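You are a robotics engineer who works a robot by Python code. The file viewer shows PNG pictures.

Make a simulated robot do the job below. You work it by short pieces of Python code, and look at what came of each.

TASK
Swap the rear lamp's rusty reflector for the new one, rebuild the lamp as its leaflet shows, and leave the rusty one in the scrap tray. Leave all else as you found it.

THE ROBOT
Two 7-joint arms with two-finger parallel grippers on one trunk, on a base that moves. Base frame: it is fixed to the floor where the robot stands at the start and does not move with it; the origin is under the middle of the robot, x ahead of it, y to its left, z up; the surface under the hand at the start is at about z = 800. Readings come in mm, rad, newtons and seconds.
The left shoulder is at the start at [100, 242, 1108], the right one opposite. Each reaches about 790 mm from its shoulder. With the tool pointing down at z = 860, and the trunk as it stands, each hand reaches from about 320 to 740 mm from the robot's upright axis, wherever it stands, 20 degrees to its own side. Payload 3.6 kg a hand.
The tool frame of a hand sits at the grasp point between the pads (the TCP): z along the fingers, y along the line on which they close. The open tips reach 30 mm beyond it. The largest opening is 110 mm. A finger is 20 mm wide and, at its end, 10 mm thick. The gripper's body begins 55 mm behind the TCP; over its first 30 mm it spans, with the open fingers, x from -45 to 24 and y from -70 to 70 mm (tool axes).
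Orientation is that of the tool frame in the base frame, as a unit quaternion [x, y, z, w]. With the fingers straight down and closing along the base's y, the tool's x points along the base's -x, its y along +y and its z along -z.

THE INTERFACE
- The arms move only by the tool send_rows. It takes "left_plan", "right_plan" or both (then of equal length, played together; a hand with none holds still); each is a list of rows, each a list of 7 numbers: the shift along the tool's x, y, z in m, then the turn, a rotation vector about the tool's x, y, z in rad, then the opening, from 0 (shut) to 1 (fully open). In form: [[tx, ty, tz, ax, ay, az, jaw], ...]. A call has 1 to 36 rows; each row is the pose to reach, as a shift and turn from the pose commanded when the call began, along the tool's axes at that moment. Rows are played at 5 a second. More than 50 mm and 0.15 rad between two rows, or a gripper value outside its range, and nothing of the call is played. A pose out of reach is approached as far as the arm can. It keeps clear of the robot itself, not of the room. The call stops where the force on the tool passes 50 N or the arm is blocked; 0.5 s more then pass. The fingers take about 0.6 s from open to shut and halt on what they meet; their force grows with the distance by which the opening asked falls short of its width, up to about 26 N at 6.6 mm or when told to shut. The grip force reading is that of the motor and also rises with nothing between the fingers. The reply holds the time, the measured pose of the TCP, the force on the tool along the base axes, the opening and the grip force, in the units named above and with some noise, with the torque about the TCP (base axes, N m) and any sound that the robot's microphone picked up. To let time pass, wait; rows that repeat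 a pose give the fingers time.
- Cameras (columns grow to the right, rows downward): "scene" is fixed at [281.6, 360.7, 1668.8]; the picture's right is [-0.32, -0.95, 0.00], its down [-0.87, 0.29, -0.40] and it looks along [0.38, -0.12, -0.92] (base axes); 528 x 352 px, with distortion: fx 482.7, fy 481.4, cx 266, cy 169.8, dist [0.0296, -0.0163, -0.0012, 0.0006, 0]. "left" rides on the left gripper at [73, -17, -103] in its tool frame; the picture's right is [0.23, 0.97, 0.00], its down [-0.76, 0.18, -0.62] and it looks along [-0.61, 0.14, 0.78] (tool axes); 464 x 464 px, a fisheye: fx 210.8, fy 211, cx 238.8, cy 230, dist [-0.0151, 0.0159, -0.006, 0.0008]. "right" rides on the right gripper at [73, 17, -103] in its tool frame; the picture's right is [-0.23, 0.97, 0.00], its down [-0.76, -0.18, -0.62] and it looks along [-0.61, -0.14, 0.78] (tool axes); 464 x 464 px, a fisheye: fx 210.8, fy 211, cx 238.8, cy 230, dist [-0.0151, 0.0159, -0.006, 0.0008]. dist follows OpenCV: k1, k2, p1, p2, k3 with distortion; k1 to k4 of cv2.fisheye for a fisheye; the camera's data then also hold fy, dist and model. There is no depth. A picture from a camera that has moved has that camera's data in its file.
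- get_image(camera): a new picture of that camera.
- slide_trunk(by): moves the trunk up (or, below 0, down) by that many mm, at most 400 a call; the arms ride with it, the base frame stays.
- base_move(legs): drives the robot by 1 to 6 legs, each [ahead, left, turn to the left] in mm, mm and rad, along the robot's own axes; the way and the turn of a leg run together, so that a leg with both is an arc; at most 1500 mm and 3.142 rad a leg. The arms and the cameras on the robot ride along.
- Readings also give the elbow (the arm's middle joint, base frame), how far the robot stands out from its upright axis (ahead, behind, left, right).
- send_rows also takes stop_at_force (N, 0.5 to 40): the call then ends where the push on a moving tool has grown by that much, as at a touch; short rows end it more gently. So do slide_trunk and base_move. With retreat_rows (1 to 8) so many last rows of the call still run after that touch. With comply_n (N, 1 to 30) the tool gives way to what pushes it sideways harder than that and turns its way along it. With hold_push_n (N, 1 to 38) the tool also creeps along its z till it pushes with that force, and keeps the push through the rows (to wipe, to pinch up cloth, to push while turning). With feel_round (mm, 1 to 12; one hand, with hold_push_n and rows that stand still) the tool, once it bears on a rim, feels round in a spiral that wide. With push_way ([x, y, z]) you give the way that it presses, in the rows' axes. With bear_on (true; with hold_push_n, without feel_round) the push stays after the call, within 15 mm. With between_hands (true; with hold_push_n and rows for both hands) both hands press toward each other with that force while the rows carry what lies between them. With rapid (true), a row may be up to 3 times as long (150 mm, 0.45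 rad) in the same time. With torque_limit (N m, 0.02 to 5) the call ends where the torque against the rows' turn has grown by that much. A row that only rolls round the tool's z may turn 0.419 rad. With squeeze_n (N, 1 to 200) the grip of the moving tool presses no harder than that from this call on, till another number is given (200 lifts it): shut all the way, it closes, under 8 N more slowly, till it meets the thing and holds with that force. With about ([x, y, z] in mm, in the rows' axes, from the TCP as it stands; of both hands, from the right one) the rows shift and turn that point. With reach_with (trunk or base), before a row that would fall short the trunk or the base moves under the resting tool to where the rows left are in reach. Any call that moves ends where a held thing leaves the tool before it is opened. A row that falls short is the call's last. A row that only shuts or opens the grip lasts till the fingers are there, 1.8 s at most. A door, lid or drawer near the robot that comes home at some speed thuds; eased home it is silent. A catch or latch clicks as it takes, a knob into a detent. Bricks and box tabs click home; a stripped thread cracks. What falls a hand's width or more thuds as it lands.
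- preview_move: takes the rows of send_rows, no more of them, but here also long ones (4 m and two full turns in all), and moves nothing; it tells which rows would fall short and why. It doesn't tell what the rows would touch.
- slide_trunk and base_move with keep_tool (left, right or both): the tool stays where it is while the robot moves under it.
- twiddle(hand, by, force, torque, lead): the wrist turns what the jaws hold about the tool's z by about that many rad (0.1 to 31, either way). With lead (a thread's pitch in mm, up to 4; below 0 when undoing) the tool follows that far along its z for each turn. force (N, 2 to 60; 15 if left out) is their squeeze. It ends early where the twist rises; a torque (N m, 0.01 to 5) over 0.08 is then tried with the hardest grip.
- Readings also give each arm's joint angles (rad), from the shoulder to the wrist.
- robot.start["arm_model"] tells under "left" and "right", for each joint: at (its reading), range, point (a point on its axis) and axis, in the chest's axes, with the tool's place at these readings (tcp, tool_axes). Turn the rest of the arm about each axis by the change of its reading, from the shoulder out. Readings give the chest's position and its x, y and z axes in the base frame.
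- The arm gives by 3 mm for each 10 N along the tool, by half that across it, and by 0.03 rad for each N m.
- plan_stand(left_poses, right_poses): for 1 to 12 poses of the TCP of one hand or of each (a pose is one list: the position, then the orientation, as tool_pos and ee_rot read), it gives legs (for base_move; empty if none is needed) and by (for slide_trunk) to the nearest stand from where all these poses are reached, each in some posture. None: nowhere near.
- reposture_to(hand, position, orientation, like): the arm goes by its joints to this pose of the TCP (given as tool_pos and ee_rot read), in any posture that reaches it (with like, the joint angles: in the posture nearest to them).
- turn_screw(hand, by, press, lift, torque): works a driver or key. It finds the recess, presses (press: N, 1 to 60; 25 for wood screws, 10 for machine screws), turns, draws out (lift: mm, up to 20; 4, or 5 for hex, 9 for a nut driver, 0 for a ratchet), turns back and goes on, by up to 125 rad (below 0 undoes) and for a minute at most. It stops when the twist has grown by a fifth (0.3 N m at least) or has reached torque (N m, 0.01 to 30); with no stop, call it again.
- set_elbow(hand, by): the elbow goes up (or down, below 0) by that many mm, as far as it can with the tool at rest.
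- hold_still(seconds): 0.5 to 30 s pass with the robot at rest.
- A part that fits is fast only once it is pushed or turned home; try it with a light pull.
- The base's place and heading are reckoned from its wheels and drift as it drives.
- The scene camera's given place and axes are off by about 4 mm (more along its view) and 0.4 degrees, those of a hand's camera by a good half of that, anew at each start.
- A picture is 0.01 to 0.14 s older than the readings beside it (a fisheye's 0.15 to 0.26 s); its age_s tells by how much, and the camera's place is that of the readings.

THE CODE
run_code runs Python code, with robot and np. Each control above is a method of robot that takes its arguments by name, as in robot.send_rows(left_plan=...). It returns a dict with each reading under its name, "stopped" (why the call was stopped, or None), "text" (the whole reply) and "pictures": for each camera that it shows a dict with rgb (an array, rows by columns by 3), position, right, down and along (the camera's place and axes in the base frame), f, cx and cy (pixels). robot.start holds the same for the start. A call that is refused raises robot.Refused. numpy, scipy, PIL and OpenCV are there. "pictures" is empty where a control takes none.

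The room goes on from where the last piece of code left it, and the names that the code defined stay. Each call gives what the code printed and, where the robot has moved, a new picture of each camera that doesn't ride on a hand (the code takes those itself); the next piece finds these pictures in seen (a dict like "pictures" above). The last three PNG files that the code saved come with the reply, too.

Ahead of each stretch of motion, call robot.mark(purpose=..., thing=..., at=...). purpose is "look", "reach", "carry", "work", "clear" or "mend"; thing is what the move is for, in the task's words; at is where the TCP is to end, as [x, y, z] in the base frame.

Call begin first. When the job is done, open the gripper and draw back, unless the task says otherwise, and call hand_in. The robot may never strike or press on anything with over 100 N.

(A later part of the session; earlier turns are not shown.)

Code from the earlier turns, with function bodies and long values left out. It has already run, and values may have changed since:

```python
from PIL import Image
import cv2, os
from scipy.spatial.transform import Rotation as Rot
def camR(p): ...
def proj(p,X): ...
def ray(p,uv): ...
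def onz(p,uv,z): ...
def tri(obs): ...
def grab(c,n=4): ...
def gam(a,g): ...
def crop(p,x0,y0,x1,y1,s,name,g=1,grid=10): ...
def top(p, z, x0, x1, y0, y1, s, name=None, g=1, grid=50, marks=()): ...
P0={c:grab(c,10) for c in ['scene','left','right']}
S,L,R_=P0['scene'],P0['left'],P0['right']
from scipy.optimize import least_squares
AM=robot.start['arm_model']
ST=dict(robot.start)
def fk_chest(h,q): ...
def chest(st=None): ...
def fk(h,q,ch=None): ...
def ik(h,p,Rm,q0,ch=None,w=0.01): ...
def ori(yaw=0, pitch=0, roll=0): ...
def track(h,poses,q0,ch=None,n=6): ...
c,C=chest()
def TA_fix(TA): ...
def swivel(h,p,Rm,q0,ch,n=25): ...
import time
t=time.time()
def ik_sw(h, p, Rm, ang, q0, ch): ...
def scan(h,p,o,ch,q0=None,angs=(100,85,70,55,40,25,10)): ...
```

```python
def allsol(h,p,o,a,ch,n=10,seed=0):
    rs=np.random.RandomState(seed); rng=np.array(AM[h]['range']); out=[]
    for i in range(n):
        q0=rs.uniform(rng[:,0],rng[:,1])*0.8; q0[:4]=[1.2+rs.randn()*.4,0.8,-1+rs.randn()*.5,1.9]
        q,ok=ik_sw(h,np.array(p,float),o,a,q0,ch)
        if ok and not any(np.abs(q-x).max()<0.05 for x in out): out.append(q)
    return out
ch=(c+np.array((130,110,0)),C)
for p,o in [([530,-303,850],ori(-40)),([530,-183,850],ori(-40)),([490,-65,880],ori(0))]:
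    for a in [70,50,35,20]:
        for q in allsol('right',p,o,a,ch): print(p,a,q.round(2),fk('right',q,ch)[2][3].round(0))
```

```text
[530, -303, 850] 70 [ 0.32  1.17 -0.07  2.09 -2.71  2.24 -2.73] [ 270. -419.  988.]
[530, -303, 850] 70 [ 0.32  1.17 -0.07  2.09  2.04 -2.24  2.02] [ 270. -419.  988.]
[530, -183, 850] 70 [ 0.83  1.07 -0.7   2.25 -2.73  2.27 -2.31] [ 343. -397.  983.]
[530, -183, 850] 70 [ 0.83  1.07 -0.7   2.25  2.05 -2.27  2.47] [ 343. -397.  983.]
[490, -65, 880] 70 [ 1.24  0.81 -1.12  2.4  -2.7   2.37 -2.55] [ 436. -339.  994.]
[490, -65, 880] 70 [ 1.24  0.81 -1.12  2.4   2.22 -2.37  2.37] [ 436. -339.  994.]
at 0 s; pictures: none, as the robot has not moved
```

```python
def chest_at(x,y,hd,dz=0):
    Rz=Rot.from_euler('z',hd,degrees=True).as_matrix(); return (Rz@c+np.array([x,y,dz]),Rz@C)
for b in [(160,180,-25),(175,170,-20),(170,200,-28)]:
    ch=chest_at(*b); print(b,'right elbow',fk('right',ST['right_joint angles'],ch)[2][3].round(0),'right tcp',fk('right',ST['right_joint angles'],ch)[0].round(0),'left tcp',fk('left',ST['left_joint angles'],ch)[0].round(0))
    qL=track('left',[([775,8,900],ori(0,0)),([775,8,830],ori(0,0))],ST['left_joint angles'],ch)
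chB=chest_at(130,250,0)
qR=track('right',[([505,283,1040],ori(0)),([615,275,1040],ori(0)),([600,-70,1040],ori(0)),([490,-65,1040],ori(0))],ST['right_joint angles'],chB)
qR0=np.array(ST['right_joint angles']); qL0=np.array([1.8,0.7,-1.3,1.6,2.5,-2.2,1.7])
res=[]
t=time.time()
for pos in [(600,330,1020),(650,280,1020)]:
  for yaw in [-20,-45,-70,-90]:
    for pitch in [30,50,70,90]:
        RL=ori(yaw,pitch); a=RL[:,0]; pL=np.array(pos,float)
        ql,e,er=ik('left',pL,RL,qL0,chB)
        if e>0.5 or er>0.005: continue
        for sg in [1,-1]:
            y=sg*RL[:,2]; RR=np.c_[np.cross(y,a),y,a]
            qr,e,er=ik('right',pL-62*a,RR,qR0,chB)
            if e>0.5 or er>0.005: continue
            res.append((np.abs(ql-qL0).sum()+np.abs(qr-qR0).sum(),pos,yaw,pitch,sg,ql.round(2),qr.round(2)))
res.sort(key=lambda r:r[0])
for r in res[:16]: print(round(r[0],1),*r[1:])
print(time.time()-t)
```

```text
(160, 180, -25) right elbow [ 398. -258. 1174.] right tcp [565. -21. 981.] left tcp [730. 283. 994.]
left [775, 8, 900] err 0.0 0.0 q [ 1.65  0.24 -1.34  1.05  2.04 -2.06  1.91] elbow [ 650.  268. 1068.]
left [775, 8, 830] err 0.0 0.0 q [ 1.53  0.22 -1.34  1.    1.87 -1.9   1.8 ] elbow [ 642.  265. 1031.]
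(175, 170, -20) right elbow [ 450. -245. 1174.] right tcp [596.   5. 981.] left tcp [734. 322. 994.]
left [775, 8, 900] err 0.0 0.0 q [ 1.65  0.13 -1.35  1.01  2.03 -2.05  1.9 ] elbow [ 647.  267. 1069.]
left [775, 8, 830] err 0.0 0.0 q [ 1.53  0.11 -1.36  0.96  1.86 -1.9   1.78] elbow [ 638.  263. 1031.]
(170, 200, -28) right elbow [ 385. -250. 1174.] right tcp [564. -22. 981.] left tcp [745. 273. 994.]
left [775, 8, 900] err 0.0 0.0 q [ 1.65  0.29 -1.35  1.11  2.05 -2.05  1.98] elbow [ 669.  276. 1068.]
left [775, 8, 830] err 0.0 0.0 q [ 1.52  0.26 -1.35  1.06  1.88 -1.91  1.87] elbow [ 660.  274. 1030.]
right [505, 283, 1040] err 0.0 0.0 q [ 2.12  0.13 -1.48  1.85 -1.87  1.97 -2.05] elbow [ 526.   -5. 1208.]
right [615, 275, 1040] err 0.0 0.0 q [ 2.13  0.12 -1.61  1.47 -1.88  1.97 -2.43] elbow [ 525.    0. 1209.]
right [600, -70, 1040] err 0.0 0.0 q [ 2.54  1.04 -2.11  1.9  -1.82  1.92 -3.  ] elbow [ 372. -248. 1218.]
right [490, -65, 1040] err 0.0 0.0 q [ 2.71  1.29 -2.1   2.31 -1.86  2.08 -2.87] elbow [ 308. -285. 1185.]
5.6 (600, 330, 1020) -90 50 -1 [ 1.01  0.35 -0.33  2.01  2.28 -2.22  0.37] [ 1.77  0.41 -1.2   1.81 -1.82  1.47 -2.16]
5.7 (600, 330, 1020) -90 30 -1 [ 1.3   0.45 -0.65  1.95  2.37 -2.33  0.58] [ 1.46  0.55 -1.03  1.94 -1.74  1.16 -2.2 ]
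5.7 (600, 330, 1020) -70 30 -1 [ 1.39  0.57 -0.8   2.08  2.14 -2.07  0.81] [ 1.51  0.41 -1.04  1.59 -1.5   1.48 -2.83]
5.8 (650, 280, 1020) -90 30 -1 [ 1.4   0.3  -0.75  1.69  2.22 -2.23  0.41] [ 1.48  0.62 -1.01  1.77 -1.59  1.25 -2.48]
5.8 (600, 330, 1020) -90 70 -1 [ 0.78  0.09 -0.01  2.01  2.29 -2.29  0.24] [ 2.02  0.2  -1.37  1.58 -1.84  1.76 -2.26]
5.8 (650, 280, 1020) -90 50 -1 [ 1.19  0.34 -0.57  1.76  2.1  -1.93  0.14] [ 1.78  0.5  -1.21  1.66 -1.72  1.52 -2.41]
6.1 (650, 280, 1020) -90 70 -1 [ 0.95  0.23 -0.32  1.78  2.08 -1.8  -0.09] [ 2.03  0.3  -1.41  1.47 -1.81  1.79 -2.47]
6.2 (600, 330, 1020) -45 30 1 [ 1.54  0.62 -1.    2.19  1.96 -1.99  1.31] [ 1.77  0.17 -1.37  1.02 -1.29  1.96 -0.48]
6.3 (600, 330, 1020) -20 50 1 [ 1.55  0.63 -1.17  2.44  1.45 -2.05  1.93] [ 2.01 -0.23 -1.63  0.48 -1.8   2.64 -1.4 ]
6.4 (600, 330, 1020) -70 50 -1 [ 1.09  0.62 -0.56  2.2   1.89 -1.71  0.51] [ 1.79  0.33 -1.22  1.54 -1.64  1.64 -2.73]
6.4 (650, 280, 1020) -45 30 1 [ 1.59  0.44 -1.07  1.93  1.85 -1.94  1.21] [ 1.81  0.1  -1.4   0.64 -1.51  2.34 -0.9 ]
6.5 (650, 280, 1020) -70 50 -1 [ 1.26  0.52 -0.78  1.97  1.78 -1.57  0.42] [ 1.82  0.38 -1.26  1.37 -1.6   1.75 -2.99]
6.7 (650, 280, 1020) -20 70 1 [ 1.56  0.54 -1.43  2.32  0.79 -1.77  1.92] [ 2.09 -0.06 -1.59  0.78 -1.88  2.38 -1.17]
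7.2 (650, 280, 1020) -45 50 1 [ 1.43  0.58 -1.04  2.15  1.41 -1.54  1.09] [ 1.92  0.13 -1.4   0.88 -1.65  2.19 -0.65]
7.2 (650, 280, 1020) -70 70 -1 [ 0.98  0.52 -0.6   2.05  1.63 -1.21  0.12] [ 2.04  0.24 -1.45  1.31 -1.74  1.89 -2.96]
7.3 (600, 330, 1020) -70 70 -1 [ 0.7   0.36 -0.19  2.26  1.79 -1.67  0.21] [ 2.03  0.16 -1.4   1.44 -1.75  1.83 -2.73]
7.8636314868927
at 0 s; pictures: none, as the robot has not moved
```

```python
JAW={'left':1.0,'right':1.0}
def upd(r,show=True):
    global ST
    for k,v in r.items():
        if k not in('pictures','text'): ST[k]=v
    if show: rep(r)
    return r
def rep(r):
    print('stopped:',r.get('stopped'),'t',r.get('time_s'))
    for h in ['left','right']:
        if h+'_tool_pos' in r: print(' ',h,r[h+'_tool_pos'],'F',r[h+'_contact_force'],'T',r[h+'_ft_torque'],'w',r[h+'_gripper_width'],r[h+'_gripper_force'],'q',np.round(r[h+'_joint angles'],2).tolist(),'elb',r[h+'_elbow'])
    std=('time_s','left_','right_','trunk travel','robot x','stands out','chest')
    for l in r['text'].split('\n'):
        if not l.startswith(std): print('  >',l)
def pose(h): return np.array(ST[h+'_tool_pos'],float),Rot.from_quat(ST[h+'_ee_rot']).as_matrix()
def mkpath(h,wps,v=38.,w=0.12,blend=0.35,ease=True):
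    p0,R0=pose(h); K=[(p0,R0,JAW[h])]
    for wp in wps:
        p=K[-1][0] if wp[0] is None else np.array(wp[0],float); Rm=K[-1][1] if len(wp)<2 or wp[1] is None else wp[1]
        K.append((p,Rm,K[-1][2] if len(wp)<3 or wp[2] is None else wp[2],wp[3] if len(wp)>3 else v))
    T=[0]
    for a,b in zip(K[:-1],K[1:]):
        T.append(T[-1]+max(np.linalg.norm(b[0]-a[0])/b[3],Rot.from_matrix(b[1]@a[1].T).magnitude()/w,abs(b[2]-a[2])*3,0.3))
    T=np.array(T)
    def raw(t):
        t=min(max(t,0),T[-1]); i=min(np.searchsorted(T,t,'right')-1,len(K)-2); s=(t-T[i])/(T[i+1]-T[i]); a,b=K[i],K[i+1]
        return a[0]+s*(b[0]-a[0]),Rot.from_rotvec(Rot.from_matrix(b[1]@a[1].T).as_rotvec()*s)*Rot.from_matrix(a[1]),a[2]+s*(b[2]-a[2])
    hw=0.8 if ease else 0.0
    def at(s):
        t=-hw+s*(T[-1]+2*hw); xs=[raw(t+d) for d in np.linspace(-hw,hw,7)]
        return np.mean([x[0] for x in xs],0),Rot.concatenate([x[1] for x in xs]).mean().as_matrix(),float(np.mean([x[2] for x in xs]))
    return at,int(np.ceil(T[-1]+2*hw-1e-6)),K[-1][2]
def torow(p0,R0,p,Rm,j): return [*(R0.T@(p-p0)/1000).tolist(),*Rot.from_matrix(R0.T@Rm).as_rotvec().tolist(),float(np.clip(j,0,1))]
def go(left=None,right=None,v=38.,w=0.12,hold=0,preview=False,ease=True,show=True,**kw):
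    H={h:mkpath(h,x,v,w,ease=ease) for h,x in [('left',left),('right',right)] if x}
    n=max(x[1] for x in H.values()); pts={h:[x[0]((i+1)/n) for i in range(n)] for h,x in H.items()}
    for h in pts: pts[h]+= [pts[h][-1]]*hold
    n+=hold; base={h:pose(h) for h in H}
    if preview:
        idx=np.unique(np.linspace(0,n-1,min(n,36)).round().astype(int))
        print(n,'rows;',robot.preview_move(**{h+'_plan':[torow(*base[h],*pts[h][i]) for i in idx] for h in H})['text']); return
    for i0 in range(0,n,36):
        r=robot.send_rows(**{h+'_plan':[torow(*base[h],*x) for x in pts[h][i0:i0+36]] for h in H},**kw)
        for h in H:
            last=pts[h][min(i0+36,n)-1]; base[h]=last[:2]; JAW[h]=last[2]
        upd(r,False)
        if r['stopped']: break
    if show: rep(r)
    return r
def rel(h,ds,jaw=None,show=True,**kw):
    # rows as base-frame shifts (mm) from the commanded pose
    p0,R0=pose(h); j=JAW[h] if jaw is None else jaw
    r=robot.send_rows(**{h+'_plan':[[*(R0.T@np.array(d,float)/1000).tolist(),0,0,0,j] for d in ds]},**kw); JAW[h]=j
    return upd(r,show)
SH=[]
def shot(c,n=4,tag=''):
    p=grab(c,n); p['cam']=c; p['tag']=tag
    if c!='scene': p['tool']=pose(c); p['base']=list(ST['robot x, y, heading'])
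    p['i']=len(SH); SH.append(p); return p
for c_ in ['scene','left','right']:
    p=P0[c_]; p['cam']=c_; p['i']=len(SH); p['tag']='start'; SH.append(p)
    if c_!='scene': p['tool']=pose(c_); p['base']=list(ST['robot x, y, heading'])
def full(p,name,s=3,g=0.85): return crop(p,0,0,p['rgb'].shape[1],p['rgb'].shape[0],s,name,g=g,grid=20)
robot.mark(purpose='reach',thing='screwdriver',at=[730,283,994])
th=np.radians(-25); d=Rot.from_euler('z',-th/2).apply([160,180,0])*(th/2)/np.sin(th/2)
r=upd(robot.base_move(legs=[[d[0],d[1],th]])); print(r['robot x, y, heading'],r['chest position'])
pl=shot('left');pr=shot('right');ps=shot('scene')
full(pl,'a.png');full(pr,'b.png');full(ps,'c.png')
```

```text
stopped: None t 2.3
  left [729.8, 283.9, 993.0] F [0.0, 0.5, 0.0] T [0.01, 0.0, 0.0] w 110.0 0.0 q [1.73, 1.13, -1.23, 1.92, 2.5, -2.33, 1.65] elb [608.4, 535.7, 1105.7]
  right [564.2, -20.5, 980.7] F [-0.1, -1.0, -0.3] T [0.03, -0.02, 0.01] w 110.0 0.0 q [2.02, 0.26, -1.62, 1.76, -1.95, 1.87, -2.24] elb [399.0, -257.4, 1175.5]
[157.9, 178.3, -0.433] [232.4, 145.8, 1110.9]
at 2 s; pictures: scene, a.png, b.png, c.png
```

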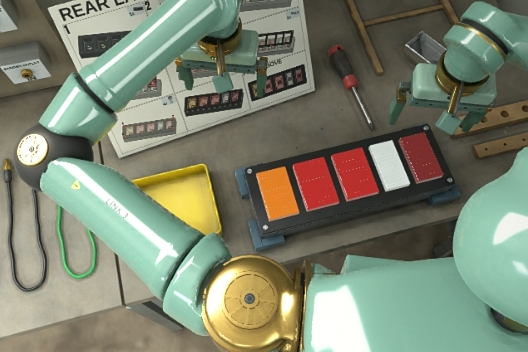

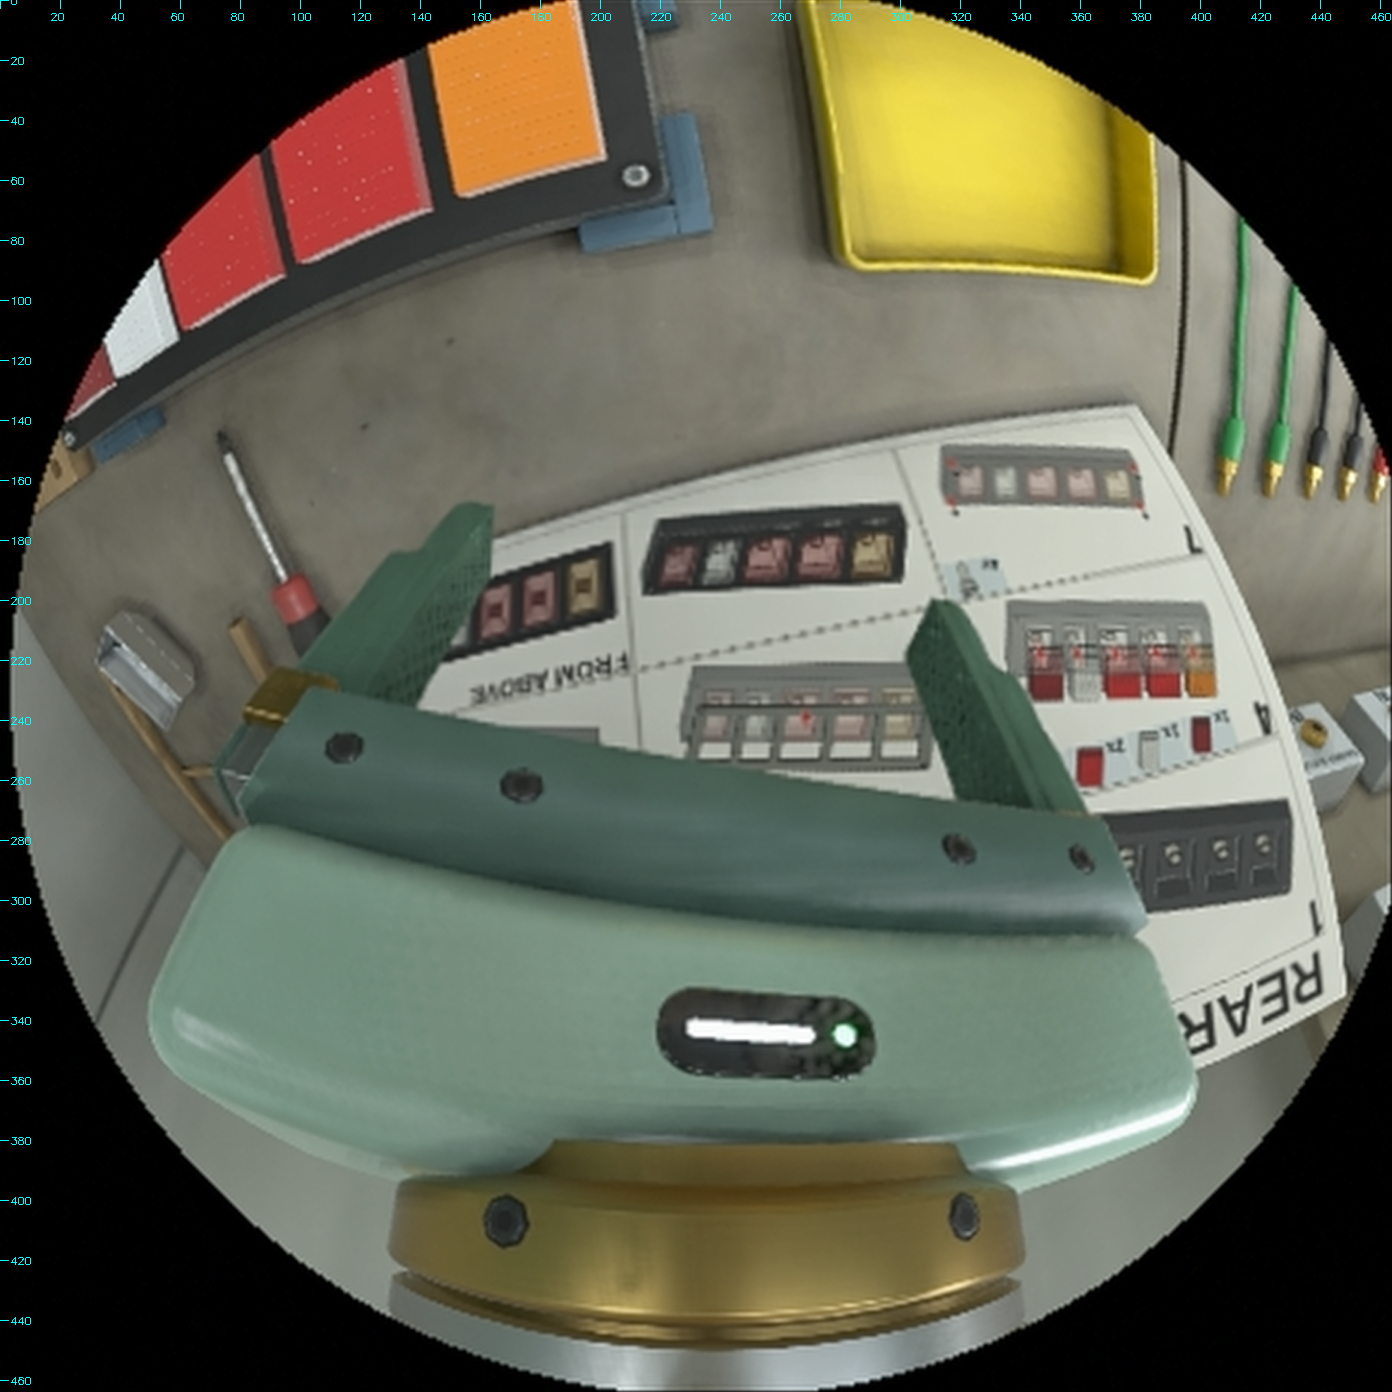

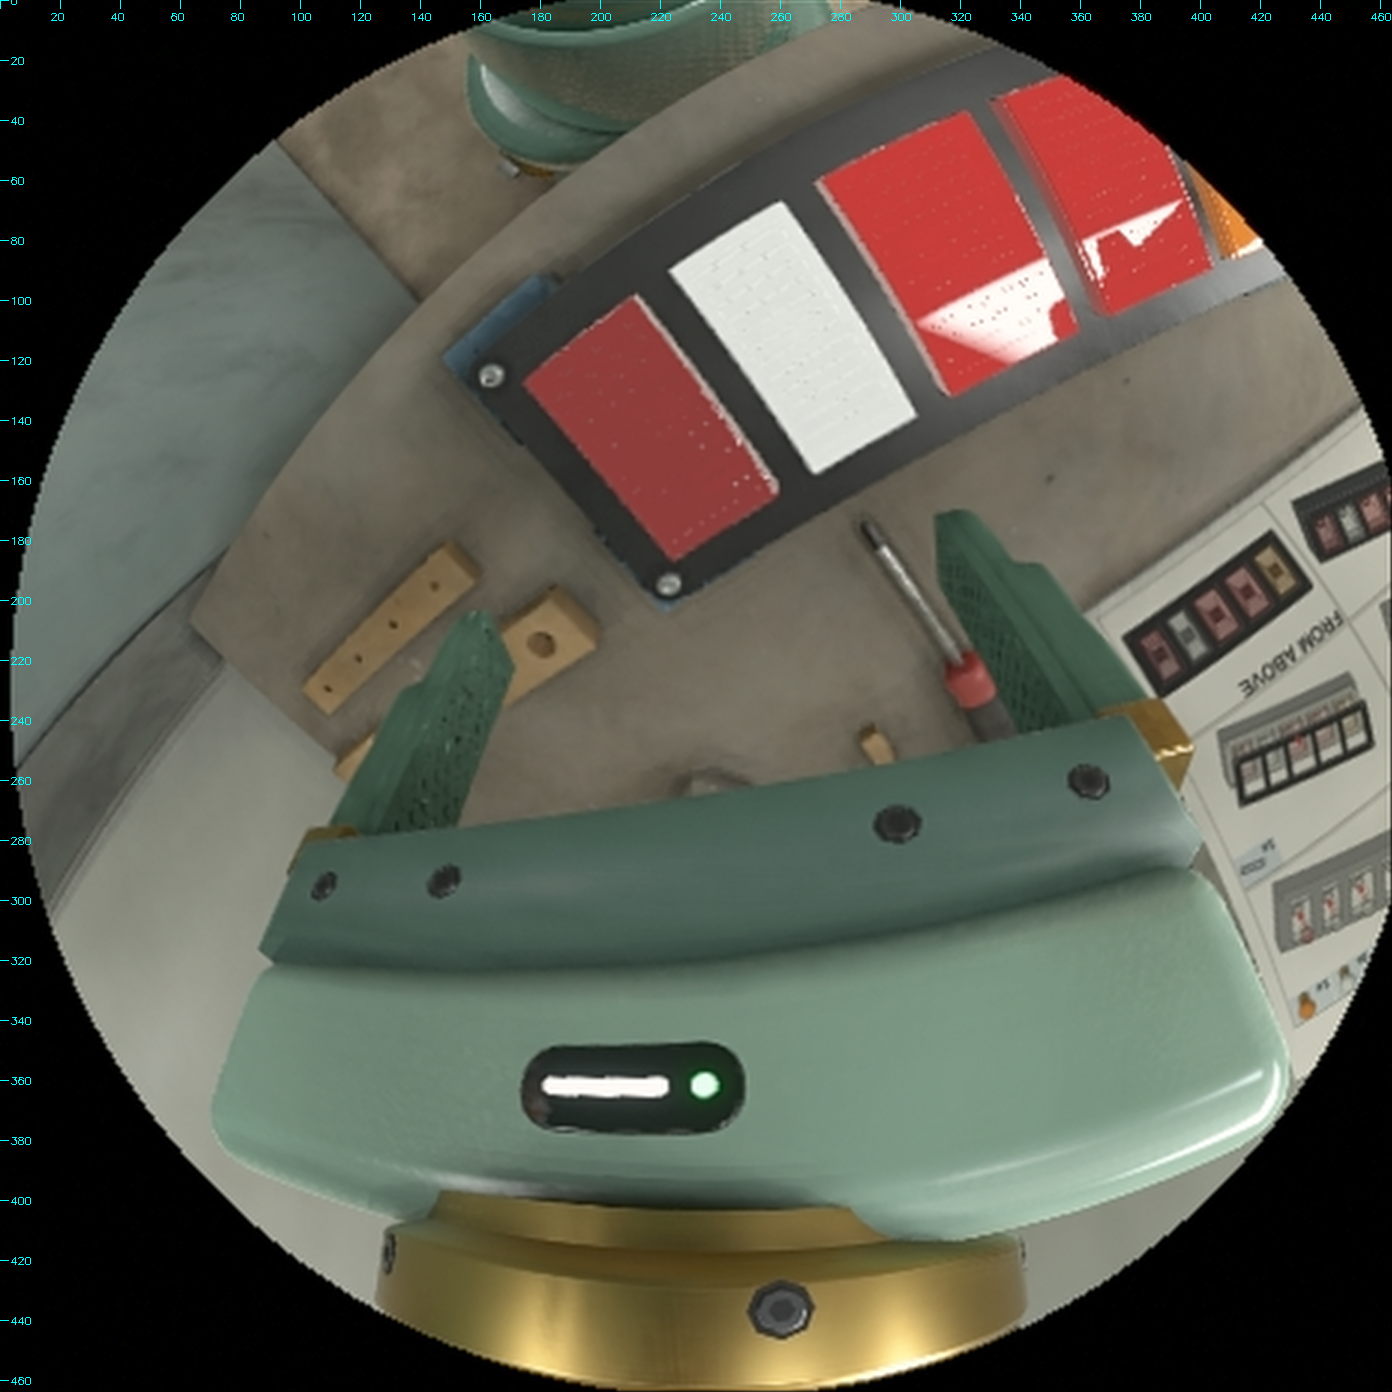

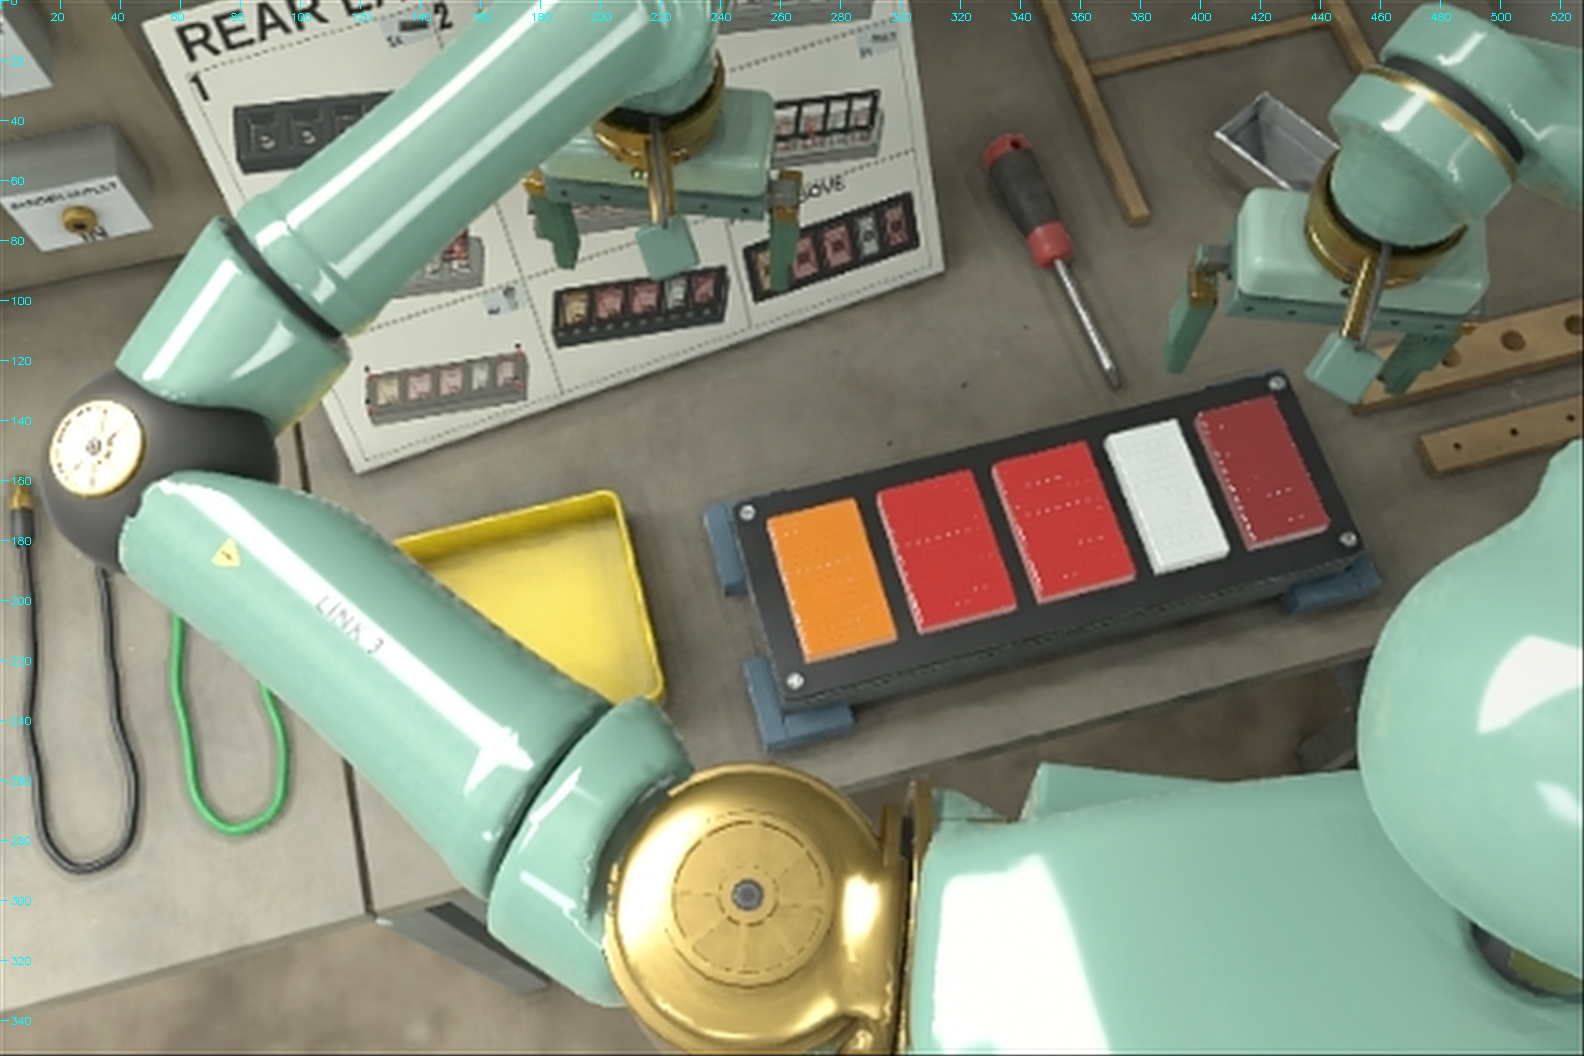

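```python
pl=shot('left',10);pr=shot('right',10)
def rectview(p,uv,fov,size=900,up=(0,0,1),name=None,g=1):
    z=ray(p,uv); x=np.cross(z,up); x/=np.linalg.norm(x); y=np.cross(z,x); t=np.tan(np.radians(fov/2))
    a=np.linspace(-t,t,size); A,B=np.meshgrid(a,a); X=p['position']+100*(z+A[...,None]*x+B[...,None]*y)
    m=proj(p,X).astype(np.float32); o=gam(cv2.remap(p['rgb'],m[...,0],m[...,1],cv2.INTER_LANCZOS4),g)
    if name: Image.fromarray(o).save(name)
    return o
rectview(pr,(435,285),40,1200,name='a.png'); rectview(pl,(320,220),60,1400,name='b.png'); crop(pl,140,0,250,100,12,'c.png',g=0.6)
```

```text
at 2 s; pictures: a.png, b.png, c.png
```

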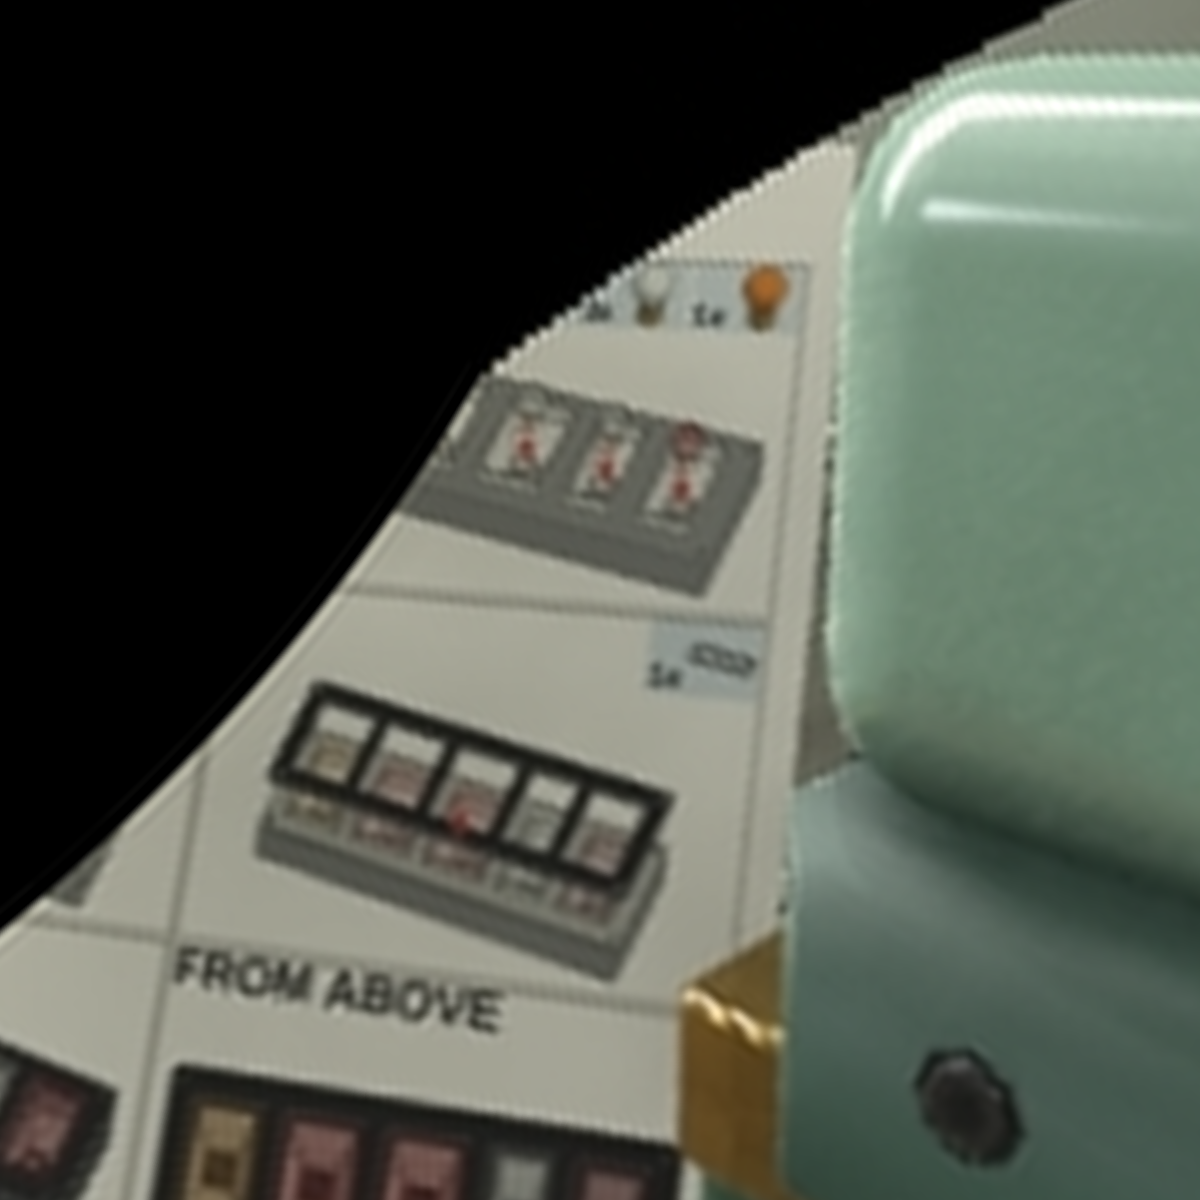

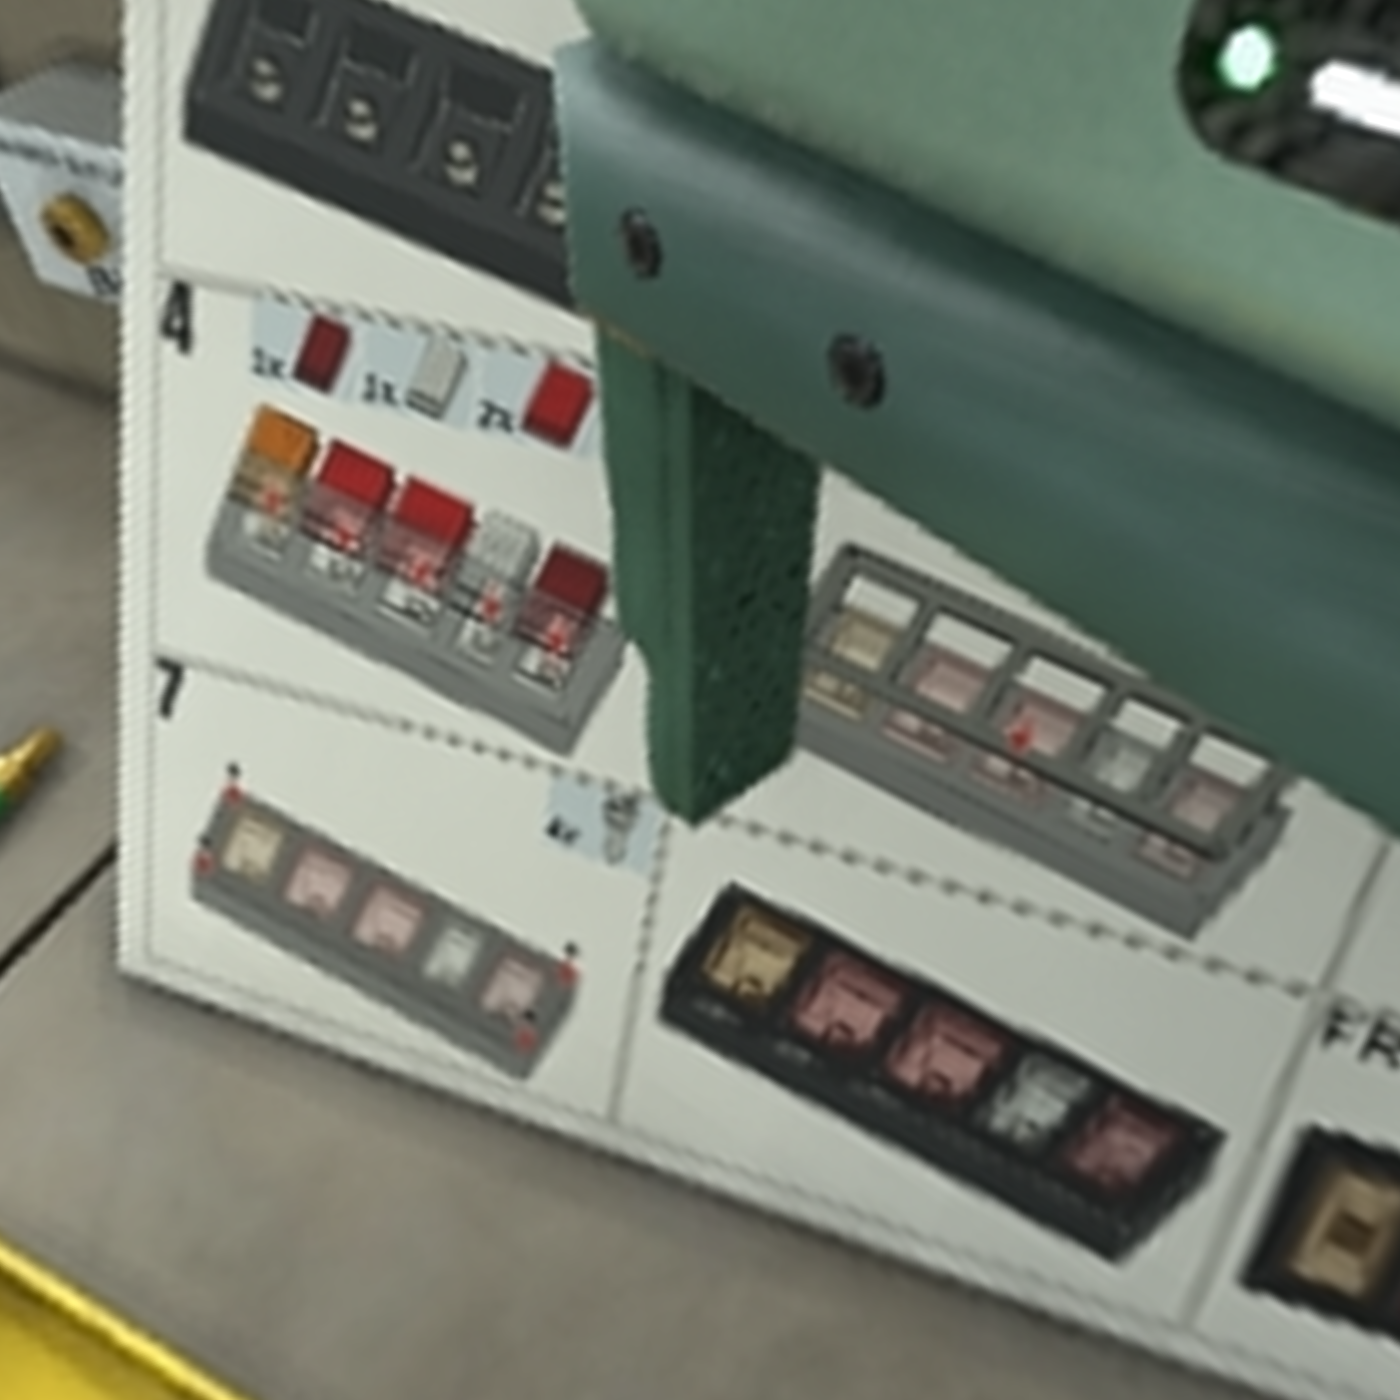

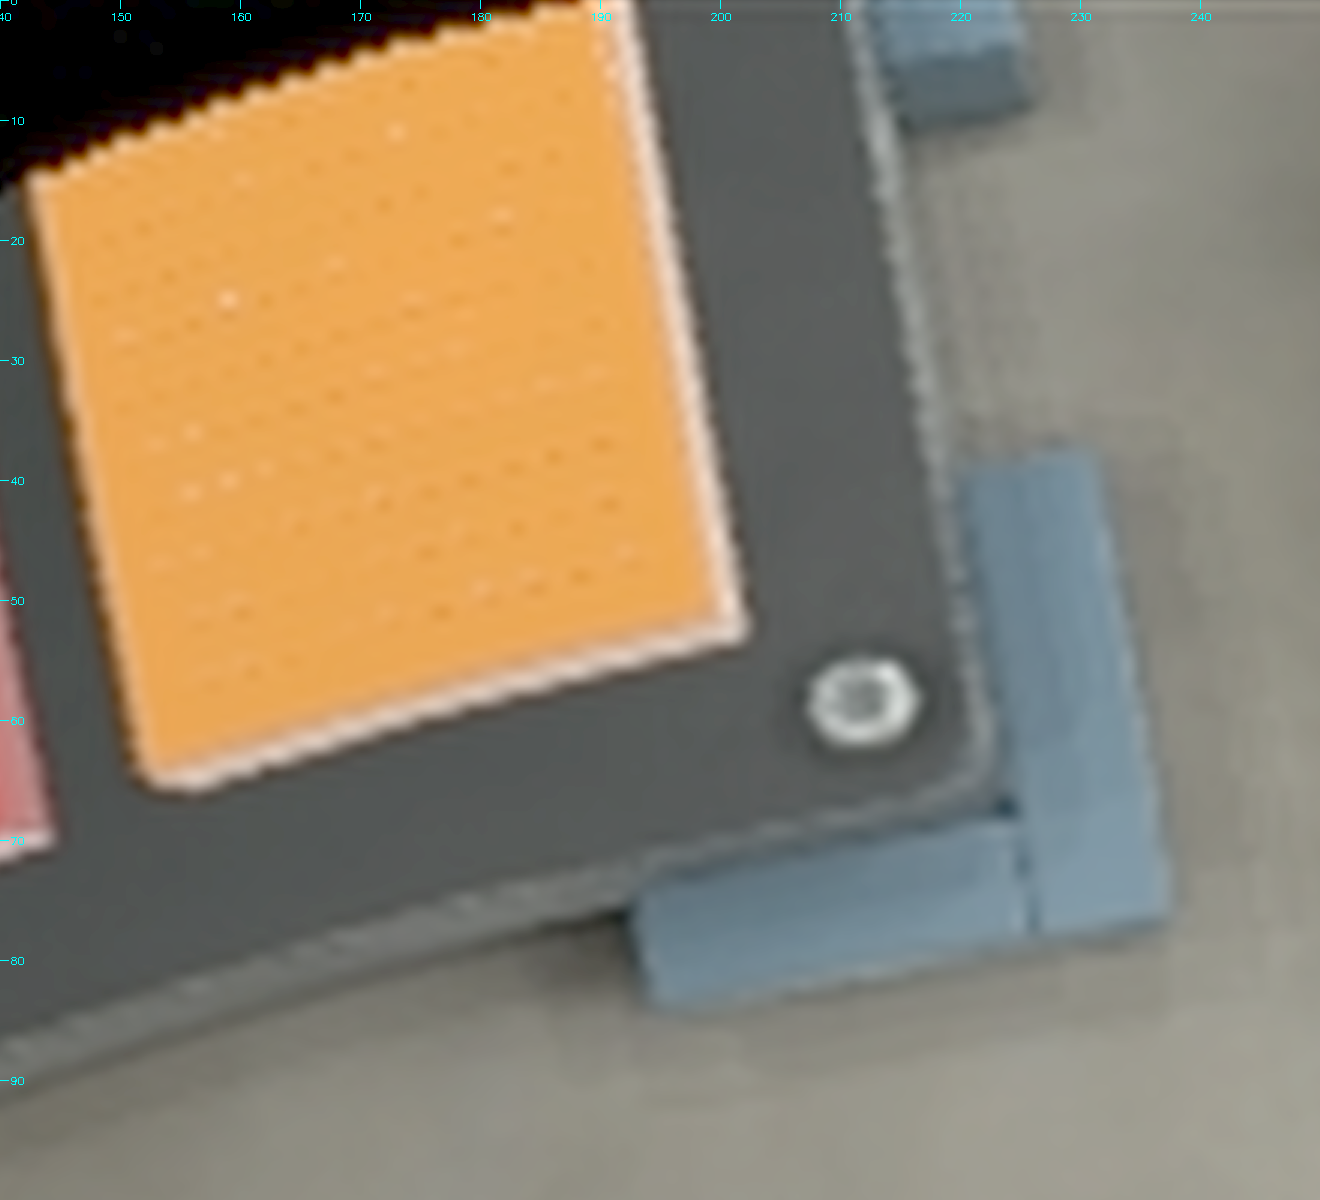

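```python
def blob(p,uv,r,sign=1,frac=0.4,fill=True):
    from scipy import ndimage as ndi
    s=8; g=p['rgb'].astype(np.float32).mean(2); a=np.arange(-r*s,r*s+1)/s; U,V=np.meshgrid(uv[0]+a,uv[1]+a)
    I=sign*cv2.remap(g,U.astype(np.float32),V.astype(np.float32),cv2.INTER_CUBIC)
    rr=np.hypot(U-uv[0],V-uv[1]); bg=np.median(I[(rr>r*0.85)&(rr<=r)]); pk=np.percentile(I[rr<r*0.6],97)
    M=(I>bg+frac*(pk-bg))&(rr<=r)
    lab,n=ndi.label(M); 
    if n==0: return np.array(uv,float)
    k=1+np.argmax([((lab==i+1)&(rr<r*0.7)).sum() for i in range(n)]); M=lab==k
    if fill:
        hull=cv2.convexHull(np.argwhere(M)[:,::-1].astype(np.int32)); M=cv2.fillConvexPoly(np.zeros(M.shape,np.uint8),hull,1)>0
    return np.array([U[M].mean(),V[M].mean()])
OBS=[]  # (shot index, name, uv, sigma)
def ob(p,name,uv,r=None,sign=1,sig=0.35):
    uv=blob(p,uv,r,sign) if r else np.array(uv,float)
    OBS[:]=[o for o in OBS if not(o[0]==p['i'] and o[1]==name)]; OBS.append((p['i'],name,uv,sig)); return uv
STAND={}
for p in SH: p['stand']=0 if p['tag']=='start' else 1
CUR=[1]
_shot=shot
def shot(c,n=4,tag=''):
    p=_shot(c,n,tag); p['stand']=CUR[0]; return p
for n,uv,r in [('NR',(203.7,189),6),('FR',(222.8,252.8),4.5)]: ob(R_,n,uv,r)
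ob(R_,'NL',(432,167),sig=0.8);ob(R_,'FL',(415.8,224.7),sig=0.8)
for n,uv in [('h4',(100.2,227.8)),('h3',(114.7,224.9)),('h2',(131.1,221.3))]: ob(R_,n,uv,3,-1)
ob(R_,'b1',(175,245),7,-1,0.6)
ob(L,'NL',(193,166.5),6);ob(L,'FL',(180.7,231.5),5);ob(L,'FR',(26.2,192.3),sig=0.8)
for n,uv in [('FR',(425.6,127.5)),('FL',(249,171)),('NL',(265,227)),('NR',(449.5,179.7))]: ob(ps,n,uv,4.5)
for n,uv in [('s1',(296.5,147.5)),('s2',(321.3,128.2)),('s3',(342,109)),('h1',(485.7,148.7)),('h2',(504.7,144)),('h3',(523.7,139.3))]: ob(ps,n,uv,3,-1)
ob(S,'b1',(461,123.3),sig=1.0)
ob(pl,'FL',(211.7,58.3),7);ob(pl,'FR',(23,146.3),sig=0.7)
for n,uv in [('s1',(150,113.7)),('s2',(121.5,142)),('s3',(103.5,170))]: ob(pl,n,uv,3,-1)
ob(pr,'NR',(163.7,125),6.5);ob(pr,'FR',(223,194.5),6)
for n,uv in [('h1',(145,195)),('h2',(131,208)),('h3',(119.5,219.3)),('h4',(109.3,229.7)),('s1',(375.3,126.7)),('s2',(350,159.3))]: ob(pr,n,uv,3,-1)
ob(pr,'b1',(180.5,214.7),8,-1,0.6)
# white lens top corners
ob(R_,'wFL',(301.8,241.3),sig=.7);ob(R_,'wFR',(272,245.2),sig=.7);ob(L,'wFL',(60.5,199.7),sig=.7);ob(L,'wFR',(44.5,195.7),sig=.7)
ob(S,'wFR',(392.3,139.4),sig=.7);ob(pr,'wFL',(305.8,138.3),sig=.7);ob(pr,'wFR',(271.7,158),sig=.7)
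CAL={'left':np.zeros(6),'right':np.zeros(6),'scene':np.zeros(6)}; BERR={}; PT={}; SERR={}
REF=[1]
def cal(p,CAL_=None,BERR_=None,SERR_=None):
    CAL_=CAL_ or CAL; BERR_=BERR if BERR_ is None else BERR_; SERR_=SERR if SERR_ is None else SERR_
    d=CAL_[p['cam']]; Rm=p.get('R0')
    if Rm is None: Rm=p['R0']=camR(p)
    pos=p['position']+Rm.T@d[:3]; Rm=Rot.from_rotvec(d[3:]).as_matrix().T@Rm
    if p['cam']!='scene':
        e=SERR_.get(p['i'])
        if e is not None:
            Q=Rot.from_rotvec(e[3:]).as_matrix(); pos=p['tool'][0]+Q@(pos-p['tool'][0])+e[:3]; Rm=Rm@Q.T
        b=BERR_.get(p['stand'])
        if b is not None:
            Q=Rot.from_rotvec([0,0,b[2]]).as_matrix(); o=np.array([550,100,0]); pos=o+Q@(pos-o)+np.array([b[0],b[1],0]); Rm=Rm@Q.T
    q=dict(p); q['position']=pos; q['right'],q['down'],q['along']=Rm; return q
def ba(verbose=True,sp=0.3,sr=0.0012):
    names=sorted({o[1] for o in OBS}); names=[n for n in names if sum(o[1]==n for o in OBS)>=2]
    obs=[o for o in OBS if o[1] in names]; shots=sorted({o[0] for o in obs}); hs=[i for i in shots if SH[i]['cam']!='scene']
    stands=sorted({SH[i]['stand'] for i in hs}-{REF[0]})
    X0=[PT[n] if n in PT else tri([(cal(SH[o[0]]),o[2]) for o in obs if o[1]==n])[0] for n in names]
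    by={i:[o for o in obs if o[0]==i] for i in shots}; ix={n:k for k,n in enumerate(names)}
    sc={'left':[2.]*3+[.004]*3,'right':[2.]*3+[.004]*3,'scene':[4,4,6]+[.007]*3}
    def un(x):
        Cc={k:x[6*i:6*i+6]*sc[k] for i,k in enumerate(['left','right','scene'])}; o=18
        B={s:x[o+3*i:o+3*i+3]*[6,6,.01] for i,s in enumerate(stands)}; o+=3*len(stands)
        E={s:x[o+6*i:o+6*i+6]*([sp]*3+[sr]*3) for i,s in enumerate(hs)}; o+=6*len(hs)
        return Cc,B,E,x[o:].reshape(-1,3),o
    def f(x):
        Cc,B,E,X,o=un(x); r=[x[:o]]
        for i in shots:
            q=cal(SH[i],Cc,B,E); r.append(((proj(q,X[[ix[o[1]] for o in by[i]]])-np.array([o[2] for o in by[i]]))/np.array([o[3] for o in by[i]])[:,None]).ravel())
        return np.concatenate(r)
    x0=np.r_[np.concatenate([CAL[k]/sc[k] for k in ['left','right','scene']]),np.zeros(3*len(stands)+6*len(hs)),np.ravel(X0)]
    s=least_squares(f,x0,loss='soft_l1',f_scale=2.,max_nfev=25); Cc,B,E,X,o=un(s.x)
    CAL.update(Cc); BERR.clear(); BERR.update(B); SERR.clear(); SERR.update(E); PT.update({n:X[k] for k,n in enumerate(names)})
    cov=np.linalg.pinv(s.jac.T@s.jac); sd=np.sqrt(np.diag(cov))[o:].reshape(-1,3)
    if verbose:
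        for k in CAL: print(k,CAL[k][:3].round(2),(CAL[k][3:]*1000).round(1))
        print('base',{k:(v*[1,1,1000]).round(1) for k,v in B.items()},'cost',round(s.cost,1),len(obs))
        for k,n in enumerate(names): print(n,X[k].round(1),sd[k].round(1))
        for o_ in obs:
            e=proj(cal(SH[o_[0]]),PT[o_[1]])-o_[2]
            if np.abs(e).max()>2.5*o_[3]: print('  resid',o_[0],SH[o_[0]]['cam'],o_[1],e.round(1))
ba()
```

```text
left [-0.07  1.53 -2.81] [-1.1 -0.7 -2.3]
right [ 0.27 -0.79  2.86] [ 0.9 -0.2  1.3]
scene [-0.85  2.55  1.43] [-5.6  5.5 -0.2]
base {0: array([-1.4,  2.2, -1.5])} cost 7.4 43
FL [614.  278.2 854.5] [1.9 1.7 2.9]
FR [593.6 -66.  854.1] [1.9 2.4 3. ]
NL [504.7 285.  853. ] [2.  1.8 3.3]
NR [483.5 -59.3 855.2] [1.9 2.4 3.1]
b1 [ 593.3 -157.   815.6] [2.7 3.7 4.7]
h1 [ 531.1 -180.   809.8] [2.2 4.2 5.3]
h2 [ 529.  -221.   808.4] [2.2 3.8 4.1]
h3 [ 526.8 -260.9  808.4] [2.2 4.2 4.1]
h4 [ 524.2 -300.1  809.3] [2.4 5.2 4.5]
s1 [654.8 168.  799.2] [2.  1.7 3.2]
s2 [679.9 105.  799. ] [2.1 1.8 3.3]
s3 [709.   49.2 798.6] [2.4 2.4 3.8]
wFL [589.6  52.4 862.5] [2.  1.9 3.1]
wFR [587.1   8.6 862.7] [2.  2.1 3.2]
at 2 s; pictures: none, as the robot has not moved
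```

```python
a=crop(pl,60,130,130,230,10,None,g=0.7);b=crop(pr,275,160,345,260,10,None,g=0.7)
Image.fromarray(np.hstack([a,b])).save('a.png')
top(cal(S),815,620,900,-60,80,4,'b.png',g=0.7,grid=20)
```

```text
at 2 s; pictures: a.png, b.png
```

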